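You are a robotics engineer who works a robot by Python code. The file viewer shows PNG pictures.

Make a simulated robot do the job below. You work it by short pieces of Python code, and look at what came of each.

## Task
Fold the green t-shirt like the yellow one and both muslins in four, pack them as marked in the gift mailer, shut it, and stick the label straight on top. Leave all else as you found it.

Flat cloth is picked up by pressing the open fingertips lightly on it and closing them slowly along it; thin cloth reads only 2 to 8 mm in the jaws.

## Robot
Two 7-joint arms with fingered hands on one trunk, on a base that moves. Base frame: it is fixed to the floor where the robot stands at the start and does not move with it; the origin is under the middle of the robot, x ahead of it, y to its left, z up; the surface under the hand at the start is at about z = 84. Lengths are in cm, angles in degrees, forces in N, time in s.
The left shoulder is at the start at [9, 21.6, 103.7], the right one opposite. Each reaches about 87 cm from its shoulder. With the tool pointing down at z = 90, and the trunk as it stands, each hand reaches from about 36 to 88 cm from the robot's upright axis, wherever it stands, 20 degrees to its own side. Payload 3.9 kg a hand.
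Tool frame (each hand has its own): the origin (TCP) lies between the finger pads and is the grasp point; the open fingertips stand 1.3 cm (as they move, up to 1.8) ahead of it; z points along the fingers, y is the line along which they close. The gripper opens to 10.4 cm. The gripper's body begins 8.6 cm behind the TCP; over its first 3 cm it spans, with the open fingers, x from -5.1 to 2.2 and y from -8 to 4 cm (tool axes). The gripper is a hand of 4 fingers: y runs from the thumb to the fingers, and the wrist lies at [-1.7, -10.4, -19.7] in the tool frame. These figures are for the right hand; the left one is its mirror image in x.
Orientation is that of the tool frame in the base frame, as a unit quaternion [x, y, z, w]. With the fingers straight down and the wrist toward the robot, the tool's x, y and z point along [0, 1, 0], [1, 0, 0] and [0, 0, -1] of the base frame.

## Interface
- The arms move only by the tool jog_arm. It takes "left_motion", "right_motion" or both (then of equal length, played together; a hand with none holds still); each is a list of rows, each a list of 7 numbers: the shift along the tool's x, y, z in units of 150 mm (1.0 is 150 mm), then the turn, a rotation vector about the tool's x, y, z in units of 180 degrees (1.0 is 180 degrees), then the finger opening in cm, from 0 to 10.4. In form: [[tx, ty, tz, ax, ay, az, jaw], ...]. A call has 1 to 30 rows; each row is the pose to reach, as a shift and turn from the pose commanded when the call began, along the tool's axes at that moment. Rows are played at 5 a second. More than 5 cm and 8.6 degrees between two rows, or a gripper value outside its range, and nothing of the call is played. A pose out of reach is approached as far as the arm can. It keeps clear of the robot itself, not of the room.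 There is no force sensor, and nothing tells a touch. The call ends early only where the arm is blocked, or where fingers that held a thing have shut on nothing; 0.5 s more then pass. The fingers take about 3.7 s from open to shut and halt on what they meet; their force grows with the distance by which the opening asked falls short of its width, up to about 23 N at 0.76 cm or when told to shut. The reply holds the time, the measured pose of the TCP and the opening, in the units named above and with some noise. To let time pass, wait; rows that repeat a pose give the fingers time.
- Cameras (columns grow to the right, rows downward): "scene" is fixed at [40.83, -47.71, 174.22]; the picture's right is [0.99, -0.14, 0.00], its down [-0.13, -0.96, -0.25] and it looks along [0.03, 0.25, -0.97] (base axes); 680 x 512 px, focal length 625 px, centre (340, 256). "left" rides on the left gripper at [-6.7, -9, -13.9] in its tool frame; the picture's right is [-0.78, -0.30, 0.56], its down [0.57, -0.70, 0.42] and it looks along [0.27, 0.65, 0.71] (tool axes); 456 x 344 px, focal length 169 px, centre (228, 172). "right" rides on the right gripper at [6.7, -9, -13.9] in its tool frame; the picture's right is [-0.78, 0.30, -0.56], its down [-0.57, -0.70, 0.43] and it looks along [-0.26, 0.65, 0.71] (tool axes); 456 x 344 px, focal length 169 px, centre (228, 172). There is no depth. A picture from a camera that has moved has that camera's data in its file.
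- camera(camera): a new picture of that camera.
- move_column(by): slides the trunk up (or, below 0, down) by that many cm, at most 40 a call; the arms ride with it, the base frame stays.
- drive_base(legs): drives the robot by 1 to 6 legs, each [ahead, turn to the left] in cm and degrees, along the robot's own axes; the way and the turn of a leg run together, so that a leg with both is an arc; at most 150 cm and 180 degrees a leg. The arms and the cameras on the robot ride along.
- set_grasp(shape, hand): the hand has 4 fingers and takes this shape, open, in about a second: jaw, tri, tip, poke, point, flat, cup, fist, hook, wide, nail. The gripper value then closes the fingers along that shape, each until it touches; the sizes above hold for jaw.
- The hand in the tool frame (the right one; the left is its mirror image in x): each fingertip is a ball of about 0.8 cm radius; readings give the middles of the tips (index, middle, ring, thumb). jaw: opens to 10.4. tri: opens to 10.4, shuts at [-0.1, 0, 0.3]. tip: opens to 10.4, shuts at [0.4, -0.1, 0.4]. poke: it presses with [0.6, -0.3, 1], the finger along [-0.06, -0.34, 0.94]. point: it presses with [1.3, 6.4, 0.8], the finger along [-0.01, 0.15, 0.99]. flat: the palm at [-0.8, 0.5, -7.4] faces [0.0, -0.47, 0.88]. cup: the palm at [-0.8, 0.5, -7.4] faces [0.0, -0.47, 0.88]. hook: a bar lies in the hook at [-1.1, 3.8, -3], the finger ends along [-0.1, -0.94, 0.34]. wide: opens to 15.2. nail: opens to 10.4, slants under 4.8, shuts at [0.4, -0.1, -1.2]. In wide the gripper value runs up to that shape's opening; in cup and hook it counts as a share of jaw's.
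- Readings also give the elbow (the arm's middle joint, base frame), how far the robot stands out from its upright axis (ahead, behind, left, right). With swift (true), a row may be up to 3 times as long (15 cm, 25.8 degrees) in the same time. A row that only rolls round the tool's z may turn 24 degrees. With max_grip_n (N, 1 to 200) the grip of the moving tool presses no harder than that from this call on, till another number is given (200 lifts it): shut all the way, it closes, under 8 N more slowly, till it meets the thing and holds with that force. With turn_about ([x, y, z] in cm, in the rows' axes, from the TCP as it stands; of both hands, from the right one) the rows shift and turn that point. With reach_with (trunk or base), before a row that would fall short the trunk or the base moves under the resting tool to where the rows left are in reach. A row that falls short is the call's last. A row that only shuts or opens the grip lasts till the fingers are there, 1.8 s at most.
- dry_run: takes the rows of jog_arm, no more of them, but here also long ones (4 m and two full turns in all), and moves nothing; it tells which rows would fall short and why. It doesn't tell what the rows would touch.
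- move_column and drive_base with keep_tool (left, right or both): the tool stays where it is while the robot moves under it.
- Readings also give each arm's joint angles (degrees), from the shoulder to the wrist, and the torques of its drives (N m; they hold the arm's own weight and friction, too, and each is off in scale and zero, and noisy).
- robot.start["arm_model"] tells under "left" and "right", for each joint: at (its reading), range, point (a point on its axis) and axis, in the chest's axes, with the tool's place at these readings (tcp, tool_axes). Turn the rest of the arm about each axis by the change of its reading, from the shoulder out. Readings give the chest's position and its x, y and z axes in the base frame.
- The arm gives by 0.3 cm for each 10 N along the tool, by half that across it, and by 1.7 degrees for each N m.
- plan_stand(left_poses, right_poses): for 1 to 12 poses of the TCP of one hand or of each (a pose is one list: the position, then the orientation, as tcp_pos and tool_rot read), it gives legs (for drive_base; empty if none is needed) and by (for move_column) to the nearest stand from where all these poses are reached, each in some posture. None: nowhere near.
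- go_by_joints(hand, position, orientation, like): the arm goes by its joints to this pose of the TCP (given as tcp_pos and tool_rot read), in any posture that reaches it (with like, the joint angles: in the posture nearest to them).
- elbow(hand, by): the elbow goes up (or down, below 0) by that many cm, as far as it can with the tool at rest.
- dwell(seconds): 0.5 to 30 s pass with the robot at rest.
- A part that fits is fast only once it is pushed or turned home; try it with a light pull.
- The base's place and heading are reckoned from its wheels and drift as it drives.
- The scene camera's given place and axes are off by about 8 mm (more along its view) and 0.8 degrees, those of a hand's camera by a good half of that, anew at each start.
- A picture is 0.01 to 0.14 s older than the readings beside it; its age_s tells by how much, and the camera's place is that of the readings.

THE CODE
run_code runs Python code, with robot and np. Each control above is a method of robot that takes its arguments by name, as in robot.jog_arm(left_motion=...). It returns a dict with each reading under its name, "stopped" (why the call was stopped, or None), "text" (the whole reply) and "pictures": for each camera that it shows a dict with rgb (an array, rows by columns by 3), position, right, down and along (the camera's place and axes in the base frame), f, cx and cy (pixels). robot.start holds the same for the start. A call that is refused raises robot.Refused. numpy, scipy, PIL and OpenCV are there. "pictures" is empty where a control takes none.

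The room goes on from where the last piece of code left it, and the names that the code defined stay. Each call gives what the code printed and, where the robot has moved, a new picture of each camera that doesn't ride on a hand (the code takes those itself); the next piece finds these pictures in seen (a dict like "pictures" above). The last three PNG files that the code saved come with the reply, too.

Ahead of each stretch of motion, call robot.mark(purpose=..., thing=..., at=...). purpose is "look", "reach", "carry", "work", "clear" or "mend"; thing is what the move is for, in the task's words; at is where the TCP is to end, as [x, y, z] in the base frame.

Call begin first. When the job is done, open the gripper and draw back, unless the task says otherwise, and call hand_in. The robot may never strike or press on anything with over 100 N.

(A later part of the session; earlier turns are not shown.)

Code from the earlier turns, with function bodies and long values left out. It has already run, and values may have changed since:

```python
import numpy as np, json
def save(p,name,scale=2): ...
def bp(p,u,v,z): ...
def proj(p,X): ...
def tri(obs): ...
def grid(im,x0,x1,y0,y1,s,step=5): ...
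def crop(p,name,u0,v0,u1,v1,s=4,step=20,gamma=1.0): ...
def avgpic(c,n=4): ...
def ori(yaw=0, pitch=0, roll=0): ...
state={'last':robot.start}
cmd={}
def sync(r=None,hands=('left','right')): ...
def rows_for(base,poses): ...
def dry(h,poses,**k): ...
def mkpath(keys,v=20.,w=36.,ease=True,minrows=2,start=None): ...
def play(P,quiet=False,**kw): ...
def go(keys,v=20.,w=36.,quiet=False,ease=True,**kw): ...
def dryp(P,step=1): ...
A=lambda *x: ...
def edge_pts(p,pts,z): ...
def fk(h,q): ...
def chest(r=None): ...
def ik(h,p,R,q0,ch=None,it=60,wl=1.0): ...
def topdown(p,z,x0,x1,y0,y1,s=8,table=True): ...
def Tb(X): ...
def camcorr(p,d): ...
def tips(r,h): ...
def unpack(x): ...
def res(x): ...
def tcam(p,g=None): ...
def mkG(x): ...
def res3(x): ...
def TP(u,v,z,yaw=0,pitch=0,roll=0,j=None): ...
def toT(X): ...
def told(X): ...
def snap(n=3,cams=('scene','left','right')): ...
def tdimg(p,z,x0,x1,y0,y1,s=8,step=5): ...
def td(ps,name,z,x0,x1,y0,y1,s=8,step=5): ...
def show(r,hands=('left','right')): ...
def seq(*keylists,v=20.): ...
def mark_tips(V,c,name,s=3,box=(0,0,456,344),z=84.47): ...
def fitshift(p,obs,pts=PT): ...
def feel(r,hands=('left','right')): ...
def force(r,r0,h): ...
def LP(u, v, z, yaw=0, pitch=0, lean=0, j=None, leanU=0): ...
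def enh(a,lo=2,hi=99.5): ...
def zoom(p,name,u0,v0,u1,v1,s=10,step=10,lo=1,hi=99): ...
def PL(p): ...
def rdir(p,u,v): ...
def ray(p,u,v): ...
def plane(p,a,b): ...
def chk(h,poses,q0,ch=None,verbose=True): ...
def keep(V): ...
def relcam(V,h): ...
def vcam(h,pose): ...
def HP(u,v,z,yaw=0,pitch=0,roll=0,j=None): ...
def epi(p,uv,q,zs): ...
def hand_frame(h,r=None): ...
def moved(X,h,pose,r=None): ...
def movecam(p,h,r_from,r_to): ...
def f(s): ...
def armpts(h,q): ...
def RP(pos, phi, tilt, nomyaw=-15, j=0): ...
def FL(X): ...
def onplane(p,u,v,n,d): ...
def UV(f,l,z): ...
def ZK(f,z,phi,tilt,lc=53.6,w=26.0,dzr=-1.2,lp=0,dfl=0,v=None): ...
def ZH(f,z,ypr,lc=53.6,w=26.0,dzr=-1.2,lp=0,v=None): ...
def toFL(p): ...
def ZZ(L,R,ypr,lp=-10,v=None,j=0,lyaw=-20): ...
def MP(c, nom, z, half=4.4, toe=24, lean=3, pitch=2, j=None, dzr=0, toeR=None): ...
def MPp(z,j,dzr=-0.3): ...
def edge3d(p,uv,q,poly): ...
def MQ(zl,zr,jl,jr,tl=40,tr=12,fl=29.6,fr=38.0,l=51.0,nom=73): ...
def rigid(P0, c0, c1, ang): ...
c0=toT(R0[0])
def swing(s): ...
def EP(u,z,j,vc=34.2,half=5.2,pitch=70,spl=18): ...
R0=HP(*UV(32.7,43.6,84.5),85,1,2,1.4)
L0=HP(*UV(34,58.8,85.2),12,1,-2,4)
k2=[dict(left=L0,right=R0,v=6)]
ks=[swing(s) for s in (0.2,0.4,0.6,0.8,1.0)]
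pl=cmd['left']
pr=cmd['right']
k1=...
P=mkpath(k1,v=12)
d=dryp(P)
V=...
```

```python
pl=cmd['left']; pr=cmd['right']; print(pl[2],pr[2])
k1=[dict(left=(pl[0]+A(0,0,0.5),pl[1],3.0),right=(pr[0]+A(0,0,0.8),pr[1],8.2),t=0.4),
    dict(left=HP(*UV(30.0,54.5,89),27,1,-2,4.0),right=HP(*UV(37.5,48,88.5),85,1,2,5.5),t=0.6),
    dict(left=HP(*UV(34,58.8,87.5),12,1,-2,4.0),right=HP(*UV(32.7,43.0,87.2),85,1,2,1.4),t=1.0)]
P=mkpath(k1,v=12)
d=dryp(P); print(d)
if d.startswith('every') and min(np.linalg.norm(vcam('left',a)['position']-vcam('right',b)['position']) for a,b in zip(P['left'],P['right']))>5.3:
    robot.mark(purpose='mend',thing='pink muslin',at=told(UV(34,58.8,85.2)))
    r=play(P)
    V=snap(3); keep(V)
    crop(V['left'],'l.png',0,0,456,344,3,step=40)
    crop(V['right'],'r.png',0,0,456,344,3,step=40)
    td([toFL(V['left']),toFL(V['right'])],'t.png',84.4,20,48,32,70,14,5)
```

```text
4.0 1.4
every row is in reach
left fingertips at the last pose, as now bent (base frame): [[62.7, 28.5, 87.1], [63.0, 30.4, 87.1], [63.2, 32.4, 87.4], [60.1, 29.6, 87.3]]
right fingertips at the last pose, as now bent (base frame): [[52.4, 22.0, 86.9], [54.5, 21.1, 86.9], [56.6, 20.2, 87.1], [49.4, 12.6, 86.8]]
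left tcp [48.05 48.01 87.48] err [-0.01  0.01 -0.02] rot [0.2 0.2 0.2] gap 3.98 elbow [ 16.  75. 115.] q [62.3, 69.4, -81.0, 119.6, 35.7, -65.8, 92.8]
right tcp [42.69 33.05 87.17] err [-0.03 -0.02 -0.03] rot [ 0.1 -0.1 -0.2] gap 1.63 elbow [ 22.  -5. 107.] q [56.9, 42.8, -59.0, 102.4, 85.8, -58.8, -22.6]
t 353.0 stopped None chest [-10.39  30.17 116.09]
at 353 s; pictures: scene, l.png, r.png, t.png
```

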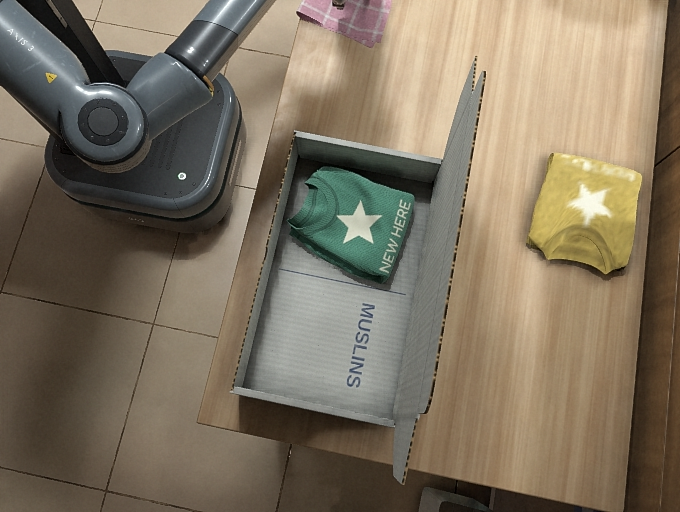

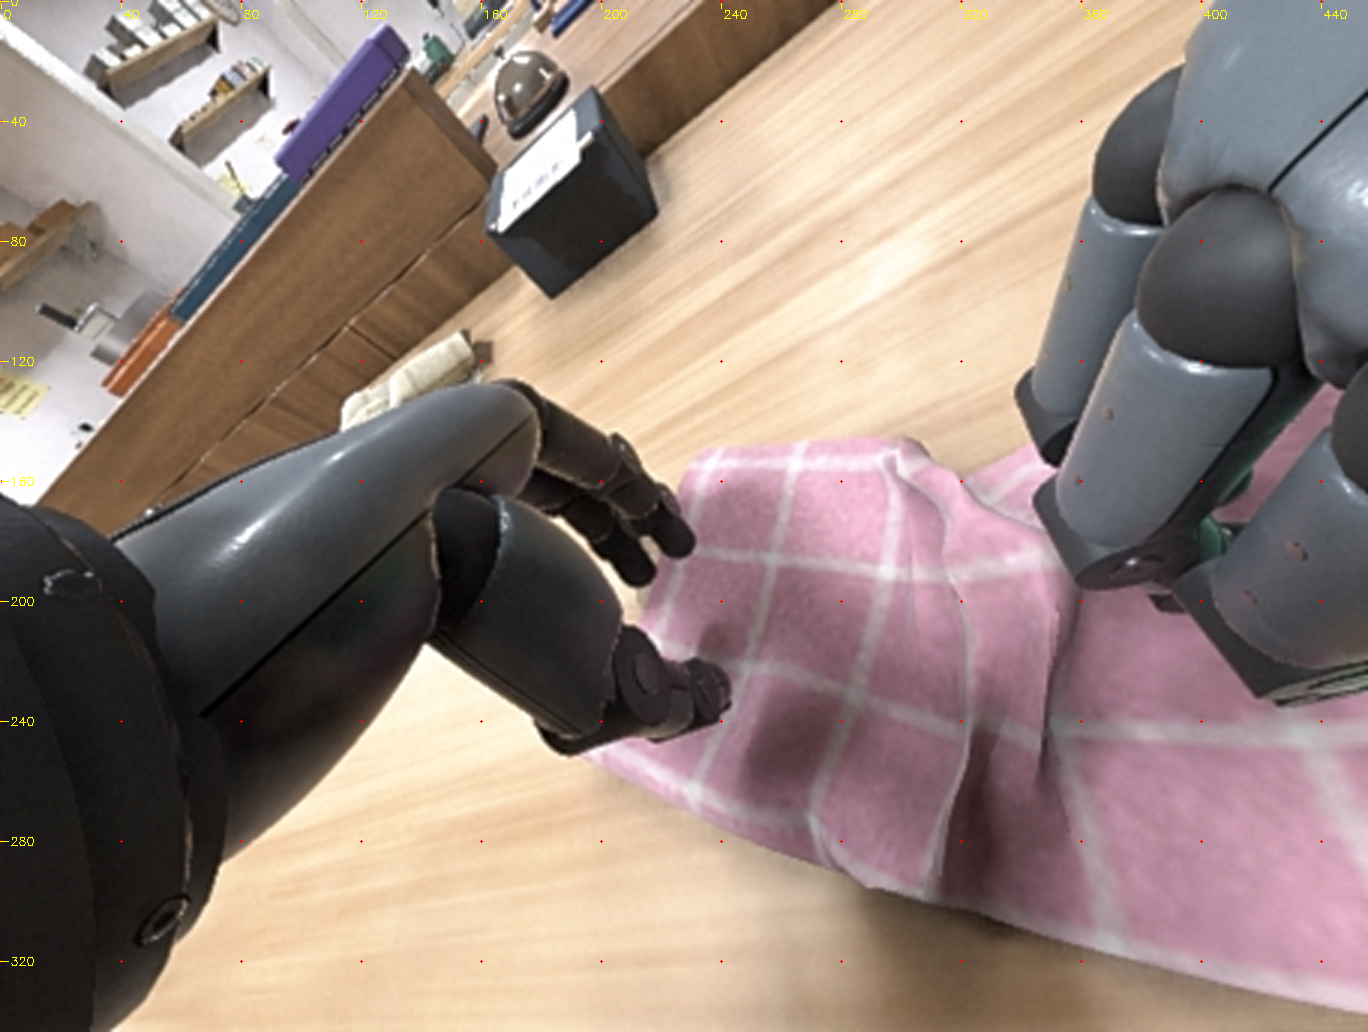

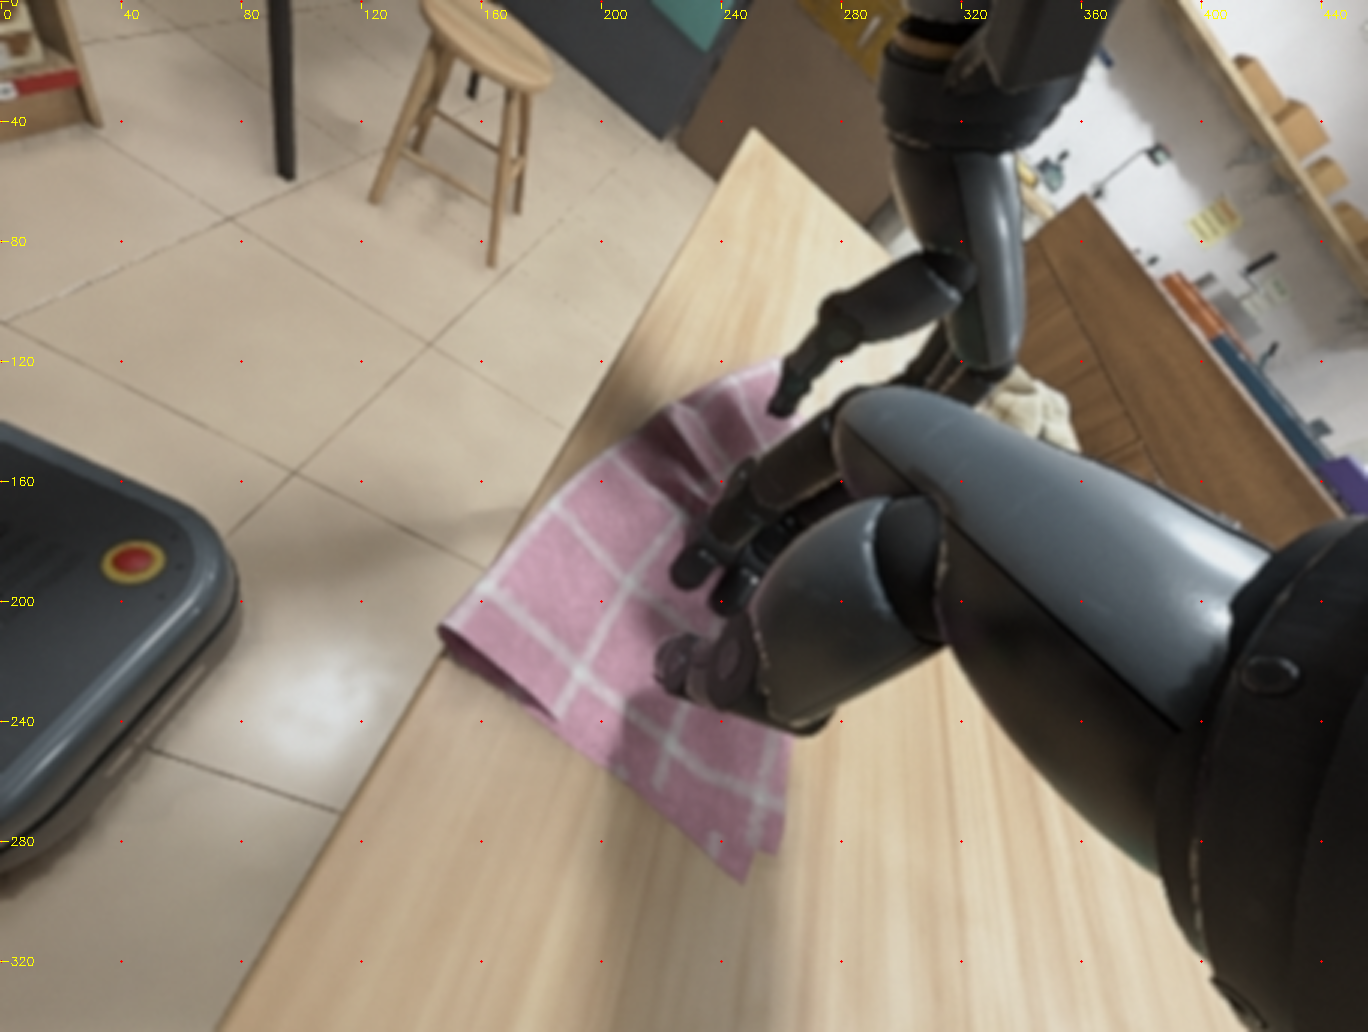

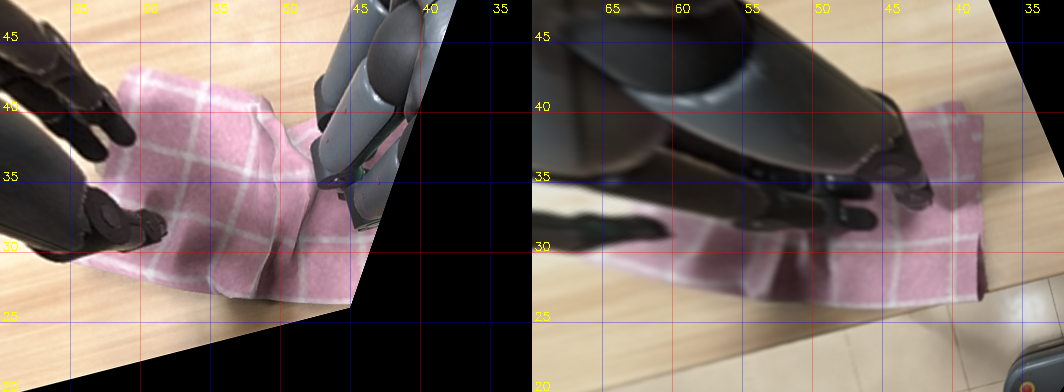

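```python
R0=HP(*UV(32.7,42.9,84.5),85,1,2,1.4); L0=HP(*UV(35.0,57.6,85.15),12,1,-2,4)
robot.mark(purpose='mend',thing='pink muslin',at=told(UV(33.6,62.1,85.15)))
r=go([dict(left=L0,right=R0)],v=6,quiet=True); feel(r)
V=snap(3); keep(V)
td([toFL(V['left']),toFL(V['right'])],'t.png',84.4,20,48,32,70,14,5)
```

```text
left z 85.40 err 0.25 rot [0.1 0.3 0. ] gap 4.0 [[-0.94, 2.8, 0.38], [1.16, 2.66, 0.42], [3.15, 2.87, 0.08], [0.09, -2.95, 0.33]] [12.07, 2.78, 5.31, 2.69, -0.7, 0.17, -0.02]
right z 84.85 err 0.35 rot [ 0.1 -0.2 -0.2] gap 1.58 [[0.77, 1.43, 0.38], [-1.08, 1.53, 0.4], [-3.05, 1.44, -0.02], [0.01, -1.5, 0.42]] [14.37, 2.07, 7.16, 2.87, -0.46, 0.13, -0.14]
at 354 s; pictures: scene, t.png
```

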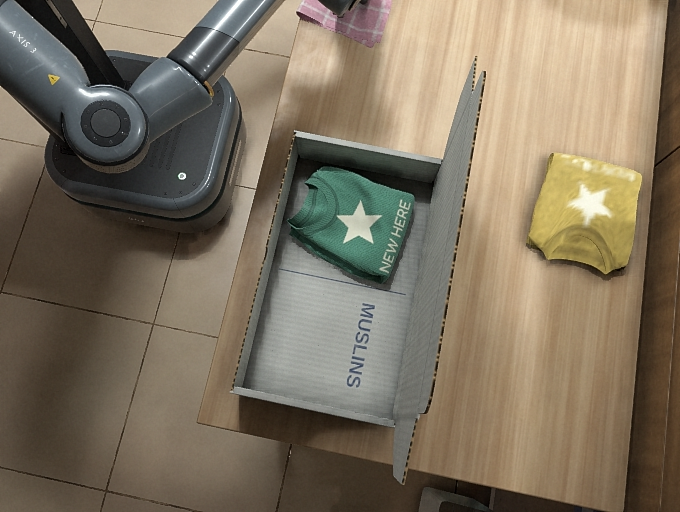

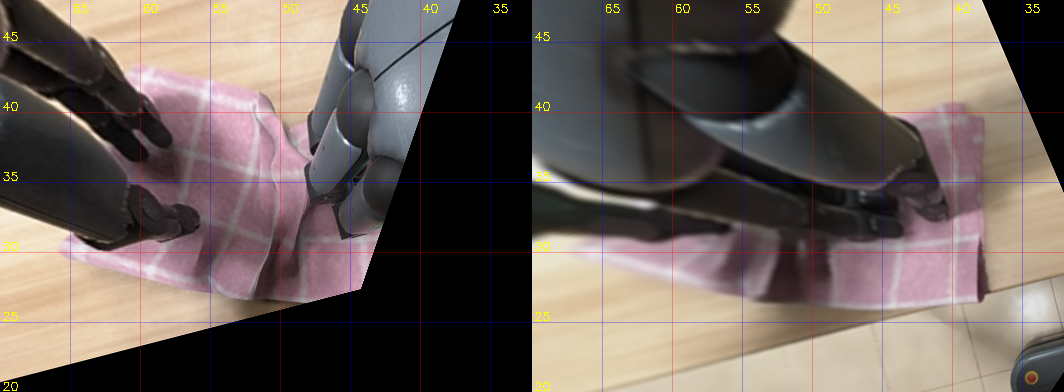

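```python
c0=UV(32.7,42.9,84.5)
def swing(s,vc=32.5):
    c1=c0*(1-s)+A(38.0,vc+0.7,0)*s+A(2.5*np.sin(np.pi*s),0,0); ang=-75*s
    a=min(1,s*2.5)
    Ls=HP(*UV(35.0-1.5*a,57.6+4.3*a,85.17),12+18*a,1,-2,4.0)
    Rs=HP(*UV(32.7,42.9,84.55+0.1*s),85,1,2,1.4)
    return dict(left=rigid(Ls,c0,c1,ang),right=rigid(Rs,c0,c1,ang))
for vc in (30.5,32.5,34.2):
    ks=[swing(s,vc) for s in (0.2,0.4,0.6,0.8,1.0)]
    e=ks[-1]
    k3=[dict(left=(e['left'][0]+A(0,0,3),e['left'][1],5),right=(e['right'][0]+A(0,0,3),e['right'][1],3)),
        dict(left=HP(44,vc+7,92,-18,20,-12,8),right=HP(33,vc-6,91,5,25,12,8)),
        EP(28,87,9.5,vc,pitch=60),EP(29,84.3,9.5,vc),EP(37.2,83.7,9.5,vc),EP(34.8,85,0,vc)]
    P=seq(ks,k3,v=14)
    print(vc,len(P['left']),dryp(P).split('\n')[0],'min cam',min(np.linalg.norm(vcam('left',a)['position']-vcam('right',b)['position']) for a,b in zip(P['left'],P['right'])))
```

```text
30.5 33 every row is in reach min cam 5.533521780286129
32.5 33 every row is in reach min cam 5.533521780286122
34.2 33 every row is in reach min cam 5.533521780286129
at 354 s; pictures: scene
```

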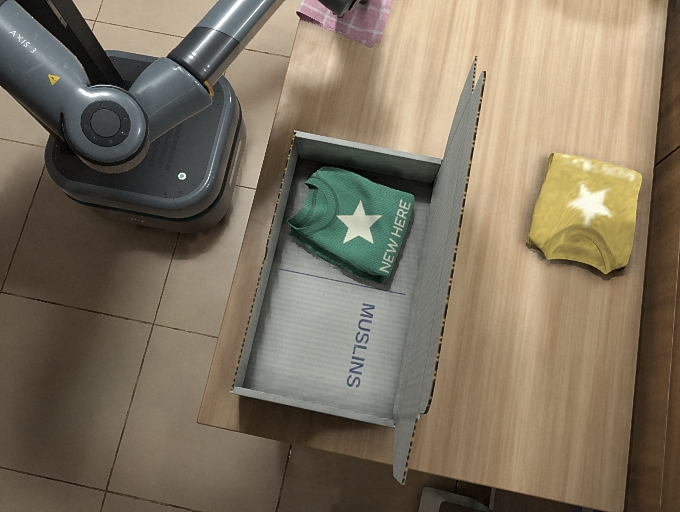

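```python
VC=30.5
robot.mark(purpose='work',thing='pink muslin',at=told([38,31.2,84.65]))
r=go([swing(s,VC) for s in (0.2,0.4,0.6,0.8,1.0)],v=10,w=30); feel(r)
V=snap(3); keep(V)
crop(V['left'],'l.png',0,0,456,344,3,step=40)
crop(V['right'],'r.png',0,0,456,344,3,step=40)
td([V['scene'],V['left'],V['right']],'t.png',84.4,28,68,17,45,16,5)
```

```text
left tcp [57.08 30.48 85.41] err [0.08 0.08 0.24] rot [ 0.2  0.4 -0.2] gap 4.06 elbow [ 25.  62. 114.] q [75.7, 39.6, -84.7, 81.1, 76.3, -36.2, 18.5]
right tcp [38.02 31.25 85.08] err [0.02 0.05 0.43] rot [-0.3  0.1  0.2] gap 1.05 elbow [16. -5. 98.] q [36.2, 36.2, -63.5, 122.4, 13.1, -84.3, 71.4]
t 357.6 stopped None chest [-10.54  30.17 116.17]
left z 85.41 err 0.24 rot [ 0.2  0.4 -0.2] gap 4.06 [[-0.94, 2.8, 0.38], [1.13, 2.77, 0.42], [3.15, 2.87, 0.08], [-0.05, -2.92, 0.26]] [14.97, 2.73, 5.44, 1.38, -0.46, 0.77, 0.01]
right z 85.08 err 0.43 rot [-0.3  0.1  0.2] gap 1.05 [[0.75, 1.31, 0.46], [-1.11, 1.3, 0.28], [-3.06, 0.74, 0.01], [0.08, -0.87, 0.19]] [8.87, 0.04, 3.97, 4.35, 0.03, -0.33, -0.24]
at 358 s; pictures: scene, l.png, r.png, t.png
```

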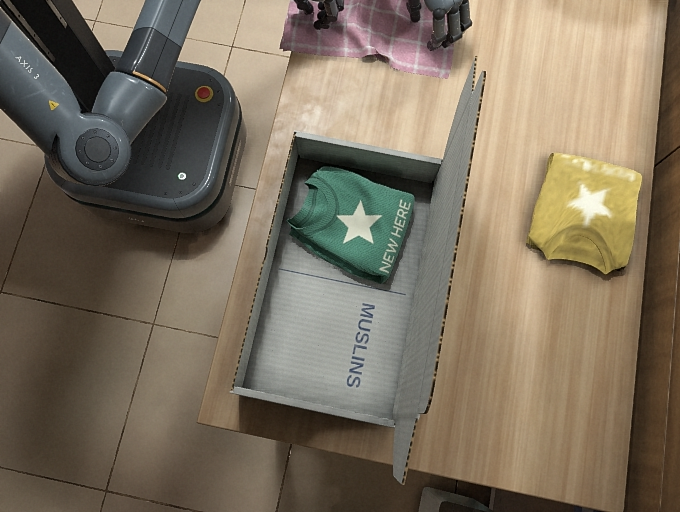

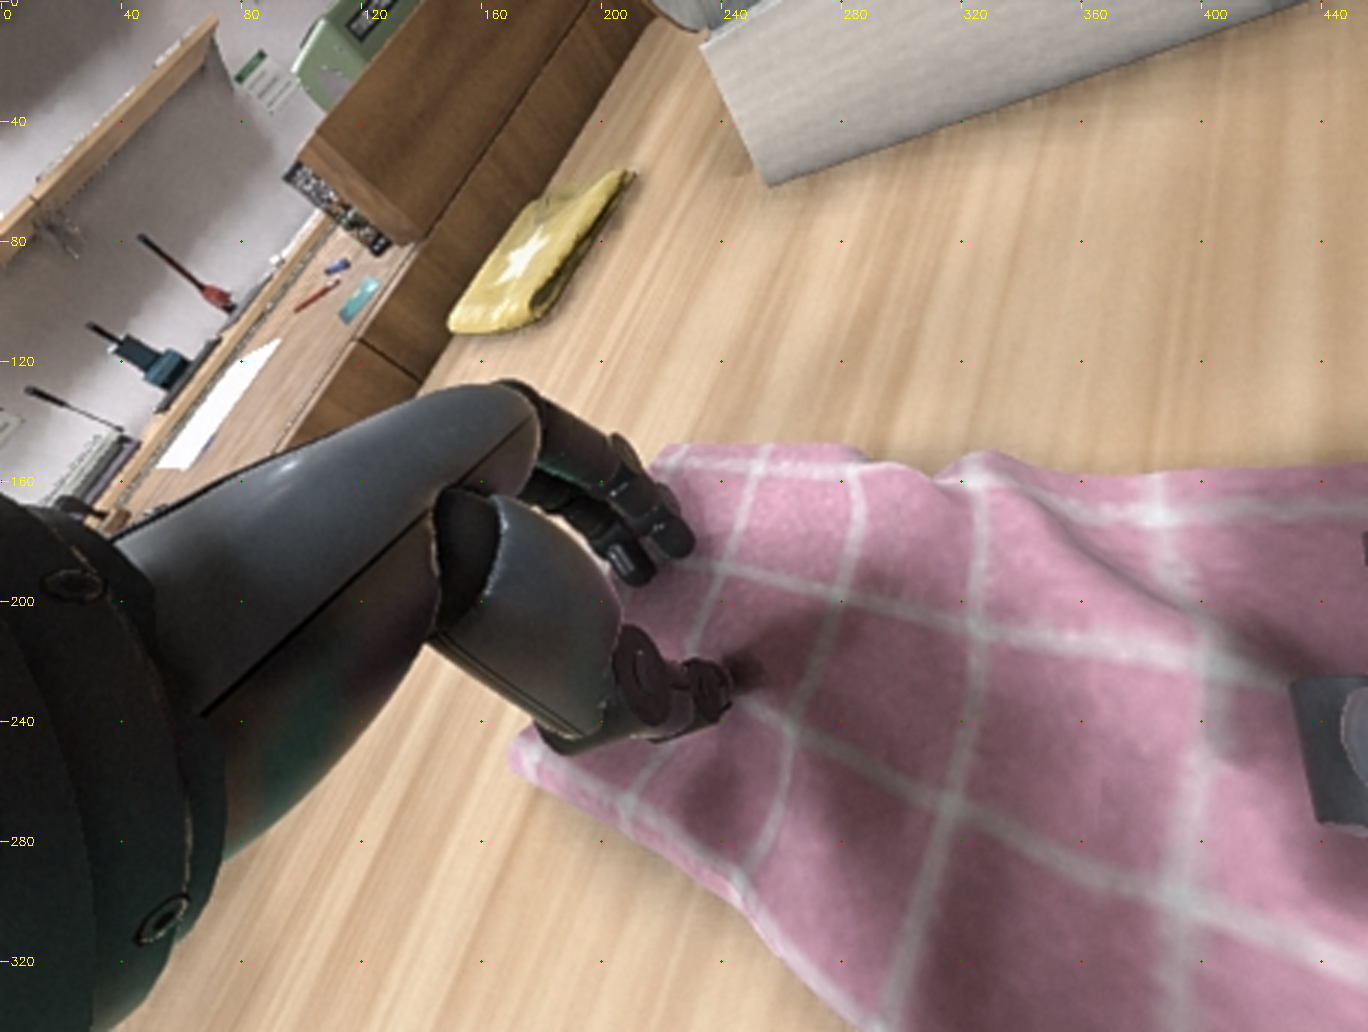

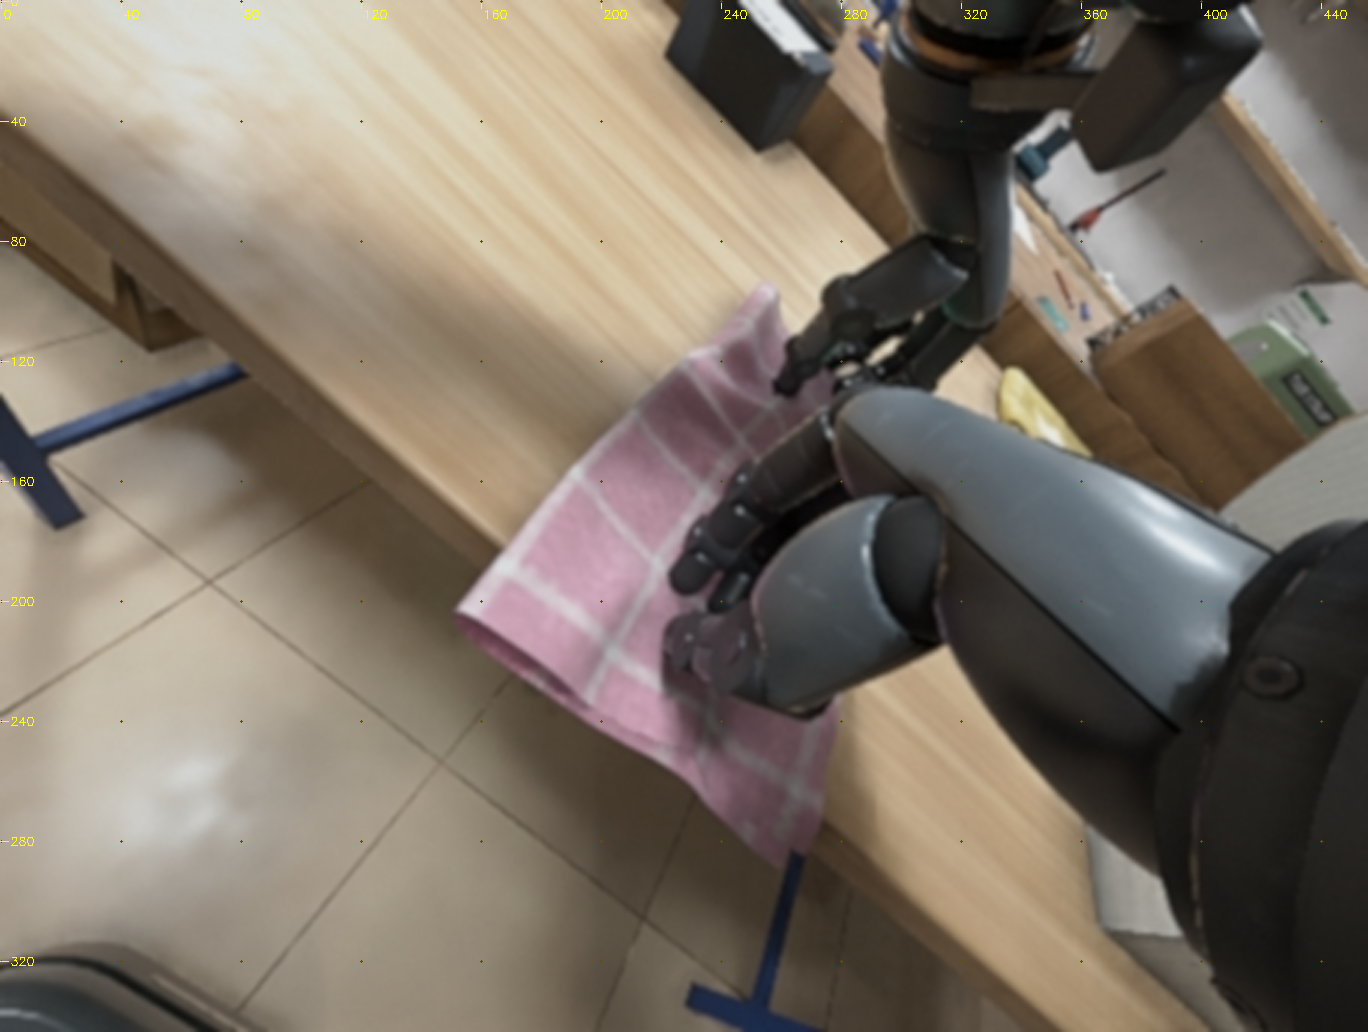

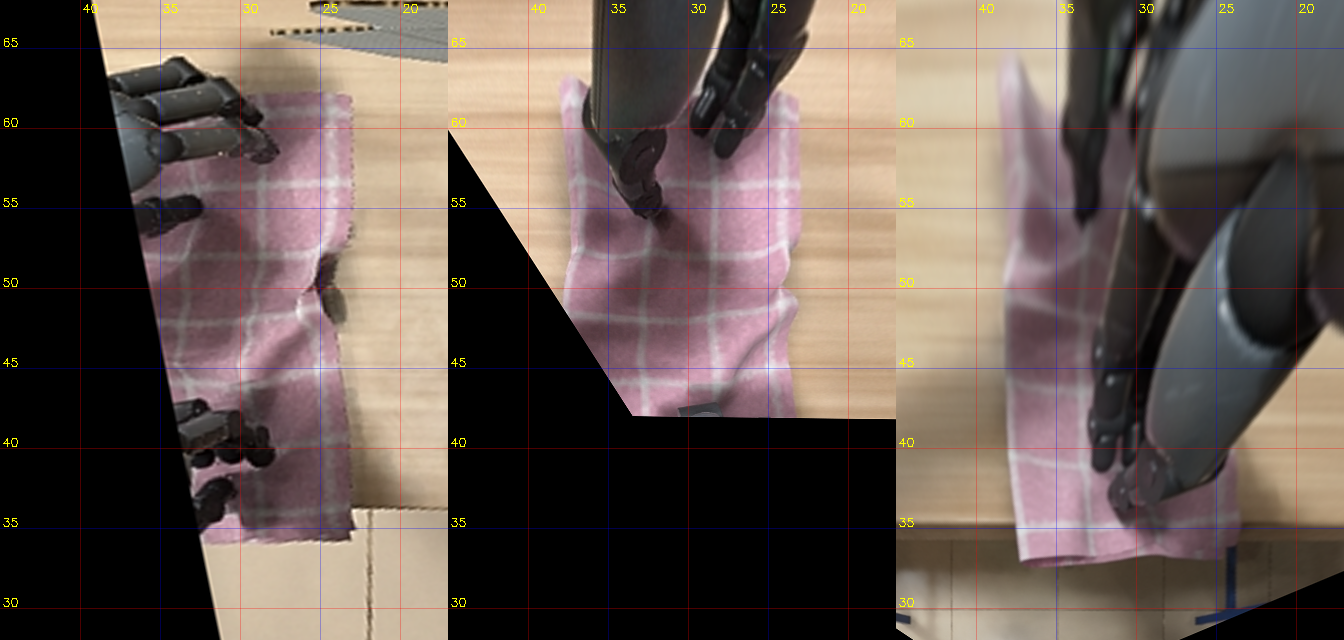

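```python
VC=30.3
def EP(u,z,j,vc=30.3,half=5.15,pitch=70,spl=18,dul=0.2,dzl=0.45):
    return dict(left=HP(u+dul,vc+half,z+dzl,0,pitch,-spl,j),right=HP(u,vc-half,z,0,pitch,spl,j))
e=dict(cmd)
Rb=HP(36.4,31.2,84.75,10,-2,2,1.6)
k0=[dict(left=e['left'],right=Rb,v=4)]
k3=[dict(left=(e['left'][0]+A(0,0,2.5),e['left'][1],4.2),right=HP(36.0,31,87.2,10,0,2,2.0),t=0.4),
    dict(left=HP(45,36,92,-22,18,-12,5),right=HP(32,26.5,90,5,25,12,5)),
    EP(29.5,87.5,6,pitch=55),EP(28.5,84.6,6.5)]
P=seq(k0,k3,v=16)
d=dryp(P); print(len(P['left']),d.split('\n')[0],'min cam',min(np.linalg.norm(vcam('left',a)['position']-vcam('right',b)['position']) for a,b in zip(P['left'],P['right'])))
def tipsP(h,P_):
    j=P_[2]; s=1 if h=='right' else -1; y=0.8+j/2
    T=A([0.9*s,y,0.4],[-1.1*s,y,0.42],[-3.15*s,y,0.05],[0,-y-0.08,0.3]) if False else np.array([[0.9*s,y,0.4],[-1.1*s,y,0.42],[-3.15*s,y,0.05],[0,-y-0.08,0.3]])
    return np.array([toT(P_[0]+P_[1].apply(t)) for t in T])
for i in range(0,len(P['left']),2): print(i,tipsP('left',P['left'][i])[[1,3]].round(1).tolist(),tipsP('right',P['right'][i])[[1,3]].round(1).tolist())
```

```text
21 every row is in reach min cam 5.3340091919506705
0 [[59.8, 29.2, 84.8], [55.0, 32.4, 84.8]] [[39.5, 30.4, 84.2], [36.2, 30.9, 84.3]]
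2 [[59.8, 29.2, 84.8], [55.0, 32.4, 84.8]] [[38.4, 30.4, 84.2], [35.0, 30.9, 84.5]]
4 [[59.8, 29.2, 85.1], [55.0, 32.4, 85.2]] [[38.1, 30.4, 84.6], [34.7, 30.9, 84.9]]
6 [[59.8, 29.1, 87.2], [54.9, 32.5, 87.2]] [[38.0, 30.3, 86.7], [34.2, 30.7, 86.8]]
8 [[56.7, 31.3, 89.8], [51.2, 34.2, 89.4]] [[37.2, 28.7, 88.6], [32.2, 29.0, 88.2]]
10 [[50.4, 35.0, 92.0], [44.1, 36.8, 90.7]] [[35.8, 26.3, 90.4], [29.6, 26.7, 88.5]]
12 [[45.0, 36.1, 92.6], [38.5, 37.1, 90.0]] [[34.7, 25.3, 91.1], [28.5, 26.0, 87.8]]
14 [[38.7, 36.3, 92.1], [32.7, 36.3, 88.1]] [[33.8, 24.8, 91.0], [27.9, 25.6, 86.6]]
16 [[33.7, 36.3, 91.1], [28.4, 35.5, 85.7]] [[32.8, 24.4, 90.5], [27.6, 25.3, 84.9]]
18 [[31.4, 36.4, 89.7], [27.4, 35.3, 82.9]] [[31.5, 24.2, 89.4], [27.4, 25.2, 82.5]]
20 [[30.8, 36.4, 88.6], [27.6, 35.4, 81.1]] [[30.6, 24.2, 88.2], [27.4, 25.2, 80.6]]
at 358 s; pictures: scene
```

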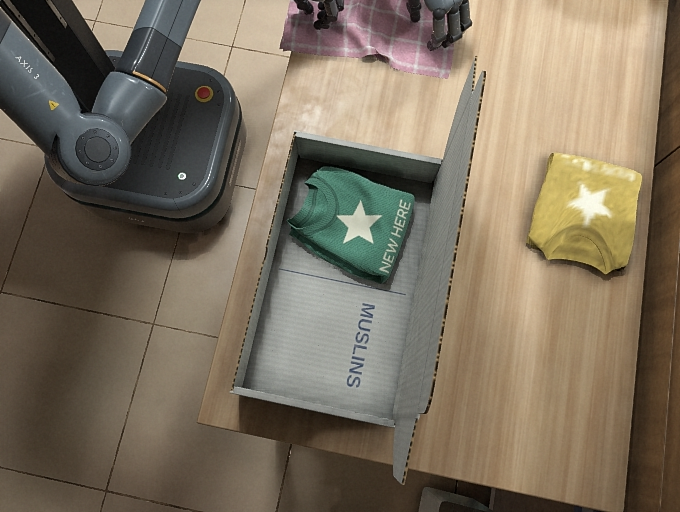

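```python
robot.mark(purpose='reach',thing='pink muslin',at=told([28.5,25.2,84.6]))
r=play(P)
V=snap(3); keep(V)
mark_tips(V,'left','l.png'); mark_tips(V,'right','r.png')
td([V['scene']],'t.png',84.4,28,68,17,45,16,5)
```

```text
left tcp [28.69 35.44 85.07] err [-0.01 -0.01  0.02] rot [ 0.  -0.3 -0.1] gap 6.31 elbow [-1. 73. 96.] q [2.7, 50.3, -70.3, 108.5, -105.5, -68.4, 137.5]
right tcp [28.44 25.18 84.66] err [-0.06  0.03  0.06] rot [-0.2 -0.1  0.1] gap 6.44 elbow [  0. -13.  96.] q [5.7, 50.4, -74.5, 107.6, -103.4, -72.4, 136.5]
t 362.3 stopped None chest [-10.43  30.15 116.1 ]
at 362 s; pictures: scene, l.png, r.png, t.png
```

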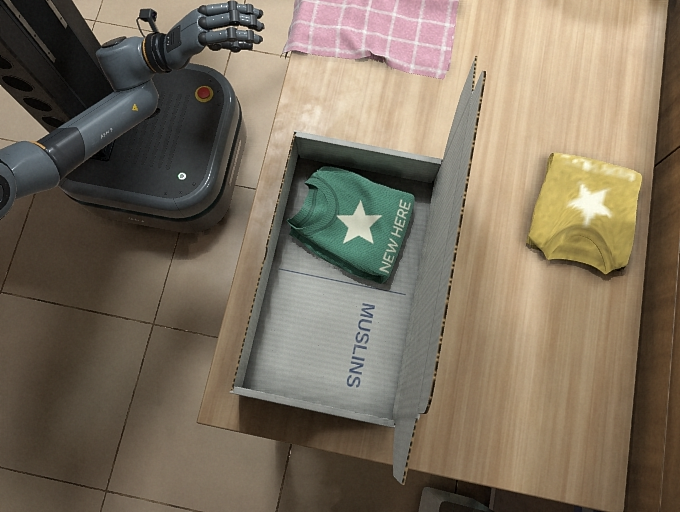

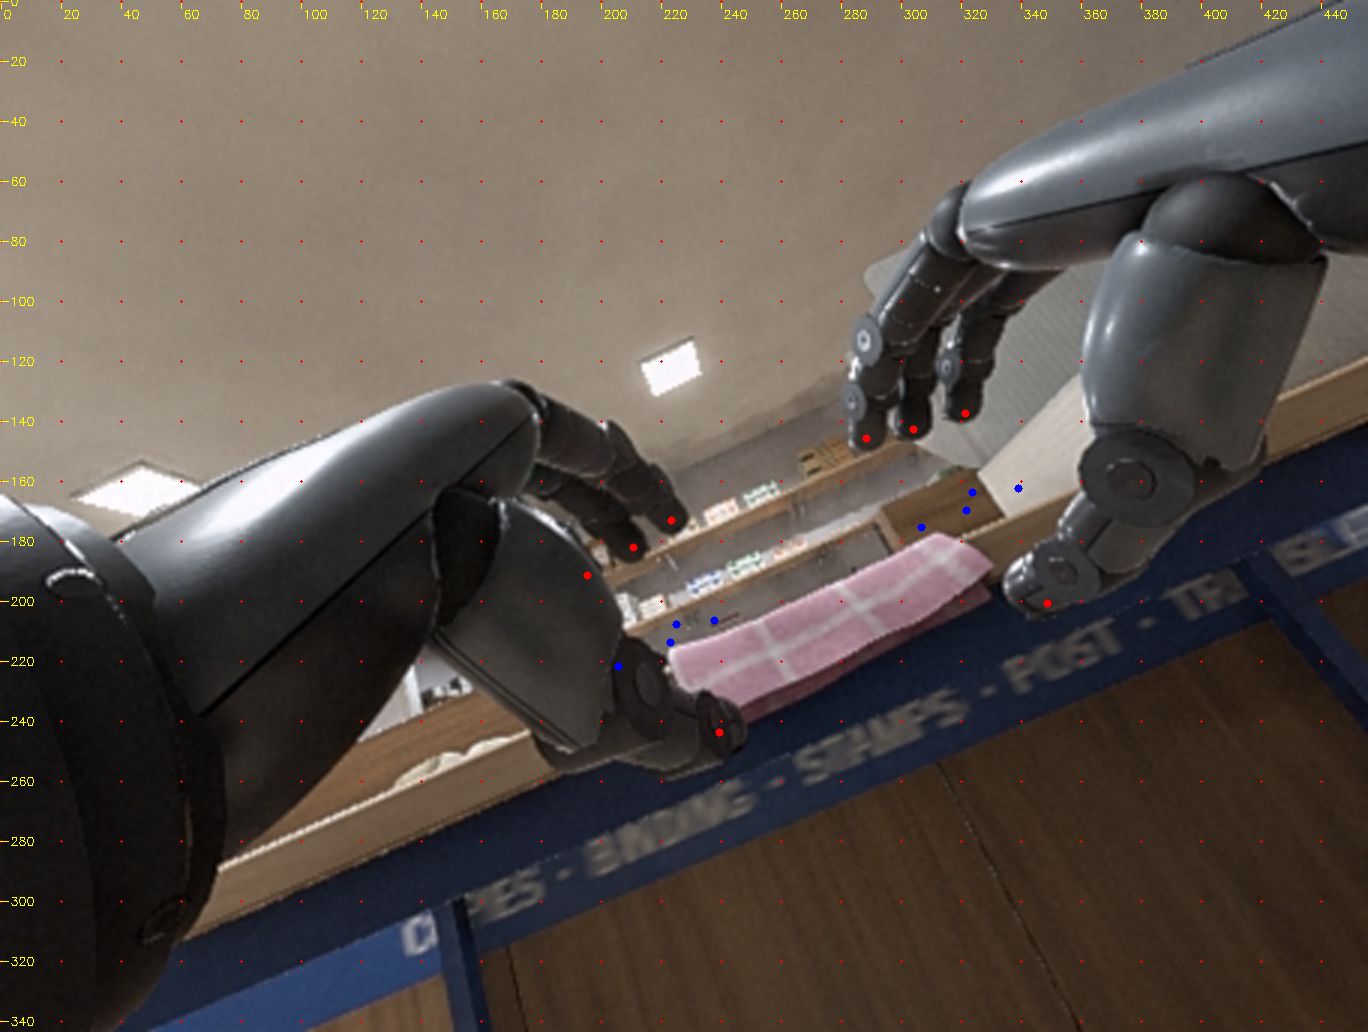

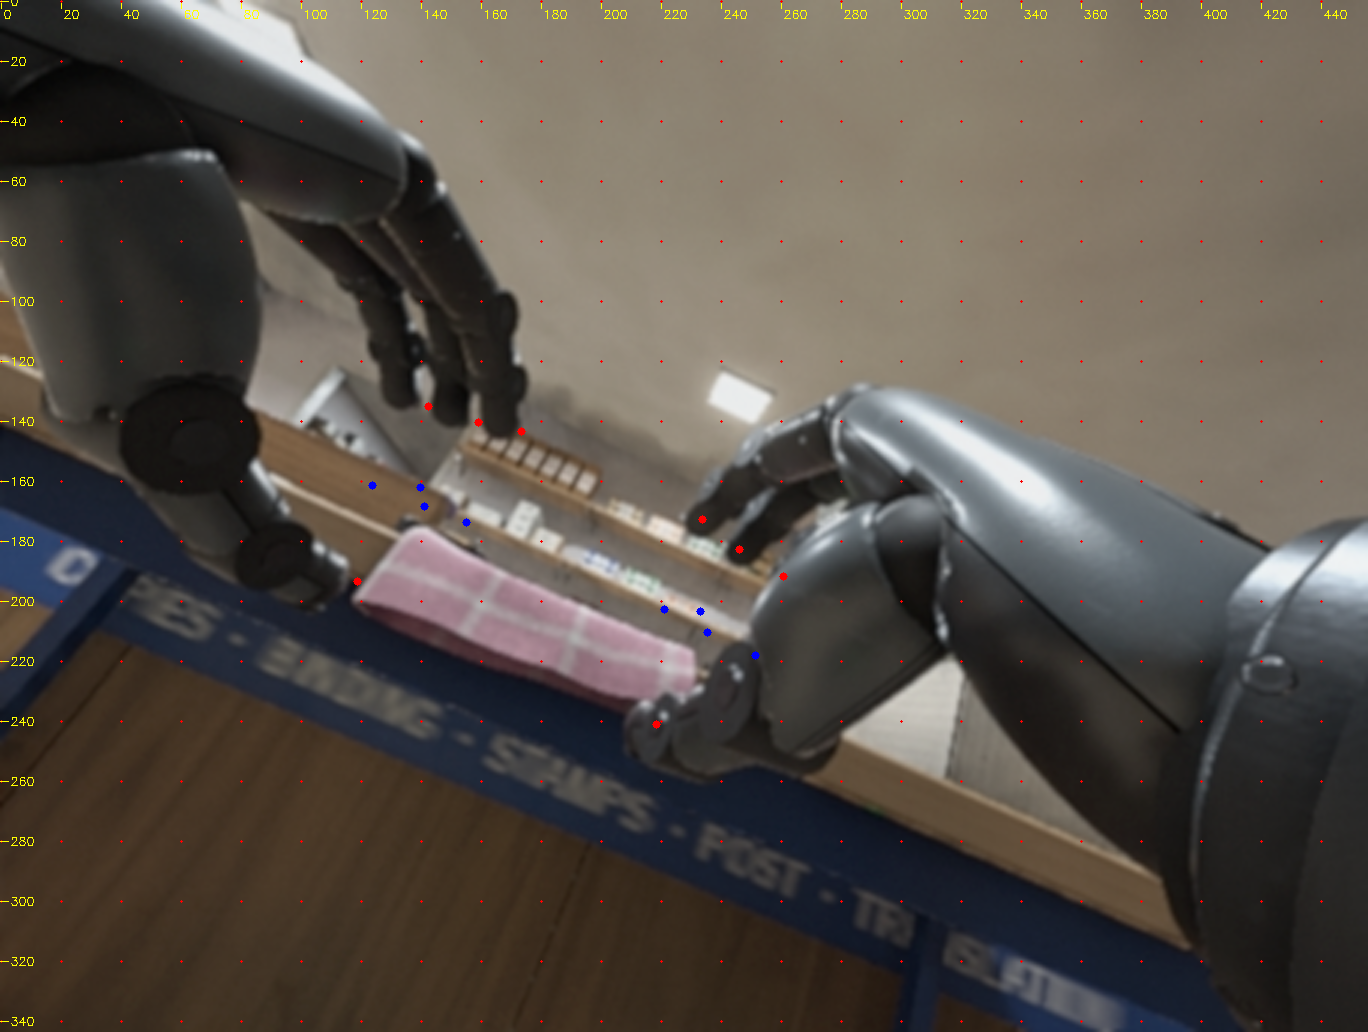

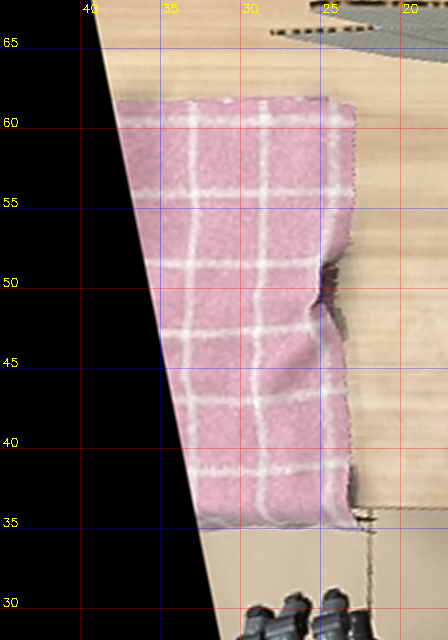

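```python
def atU(p,uv,U):
    o,d=ray(p,*uv); t=(U-o[0])/d[0]; return (o+t*d).round(2)
print('cams',V['left']['position'],V['right']['position'])
for nm,uv in [('top R',(330,188)),('low R',(330,198)),('low mid',(285,225)),('top mid',(285,216)),('low L',(249,240))]:
    print('L',nm,atU(V['left'],uv,35.2))
for nm,uv in [('corner L',(118,200)),('low mid',(165,223)),('top mid',(165,217)),('R',(208,236))]:
    print('R',nm,atU(V['right'],uv,34.8))
crop(V['left'],'l.png',200,140,380,260,7,step=10); crop(V['right'],'r.png',80,150,300,290,6,step=10)
mark_tips(V,'scene','s.png',7,(180,0,330,90))
```

```text
cams [11.34 33.15 81.85] [10.74 27.76 81.15]
L top R [35.2  22.53 82.57]
L low R [35.2  23.24 81.44]
L low mid [35.2  30.01 80.62]
L top mid [35.2  29.47 81.62]
L low L [35.2  35.07 80.69]
R corner L [34.8  38.32 80.27]
R low mid [34.8 31.6 80. ]
R top mid [34.8  31.96 80.66]
R R [34.8  25.76 80.64]
at 362 s; pictures: l.png, r.png, s.png
```

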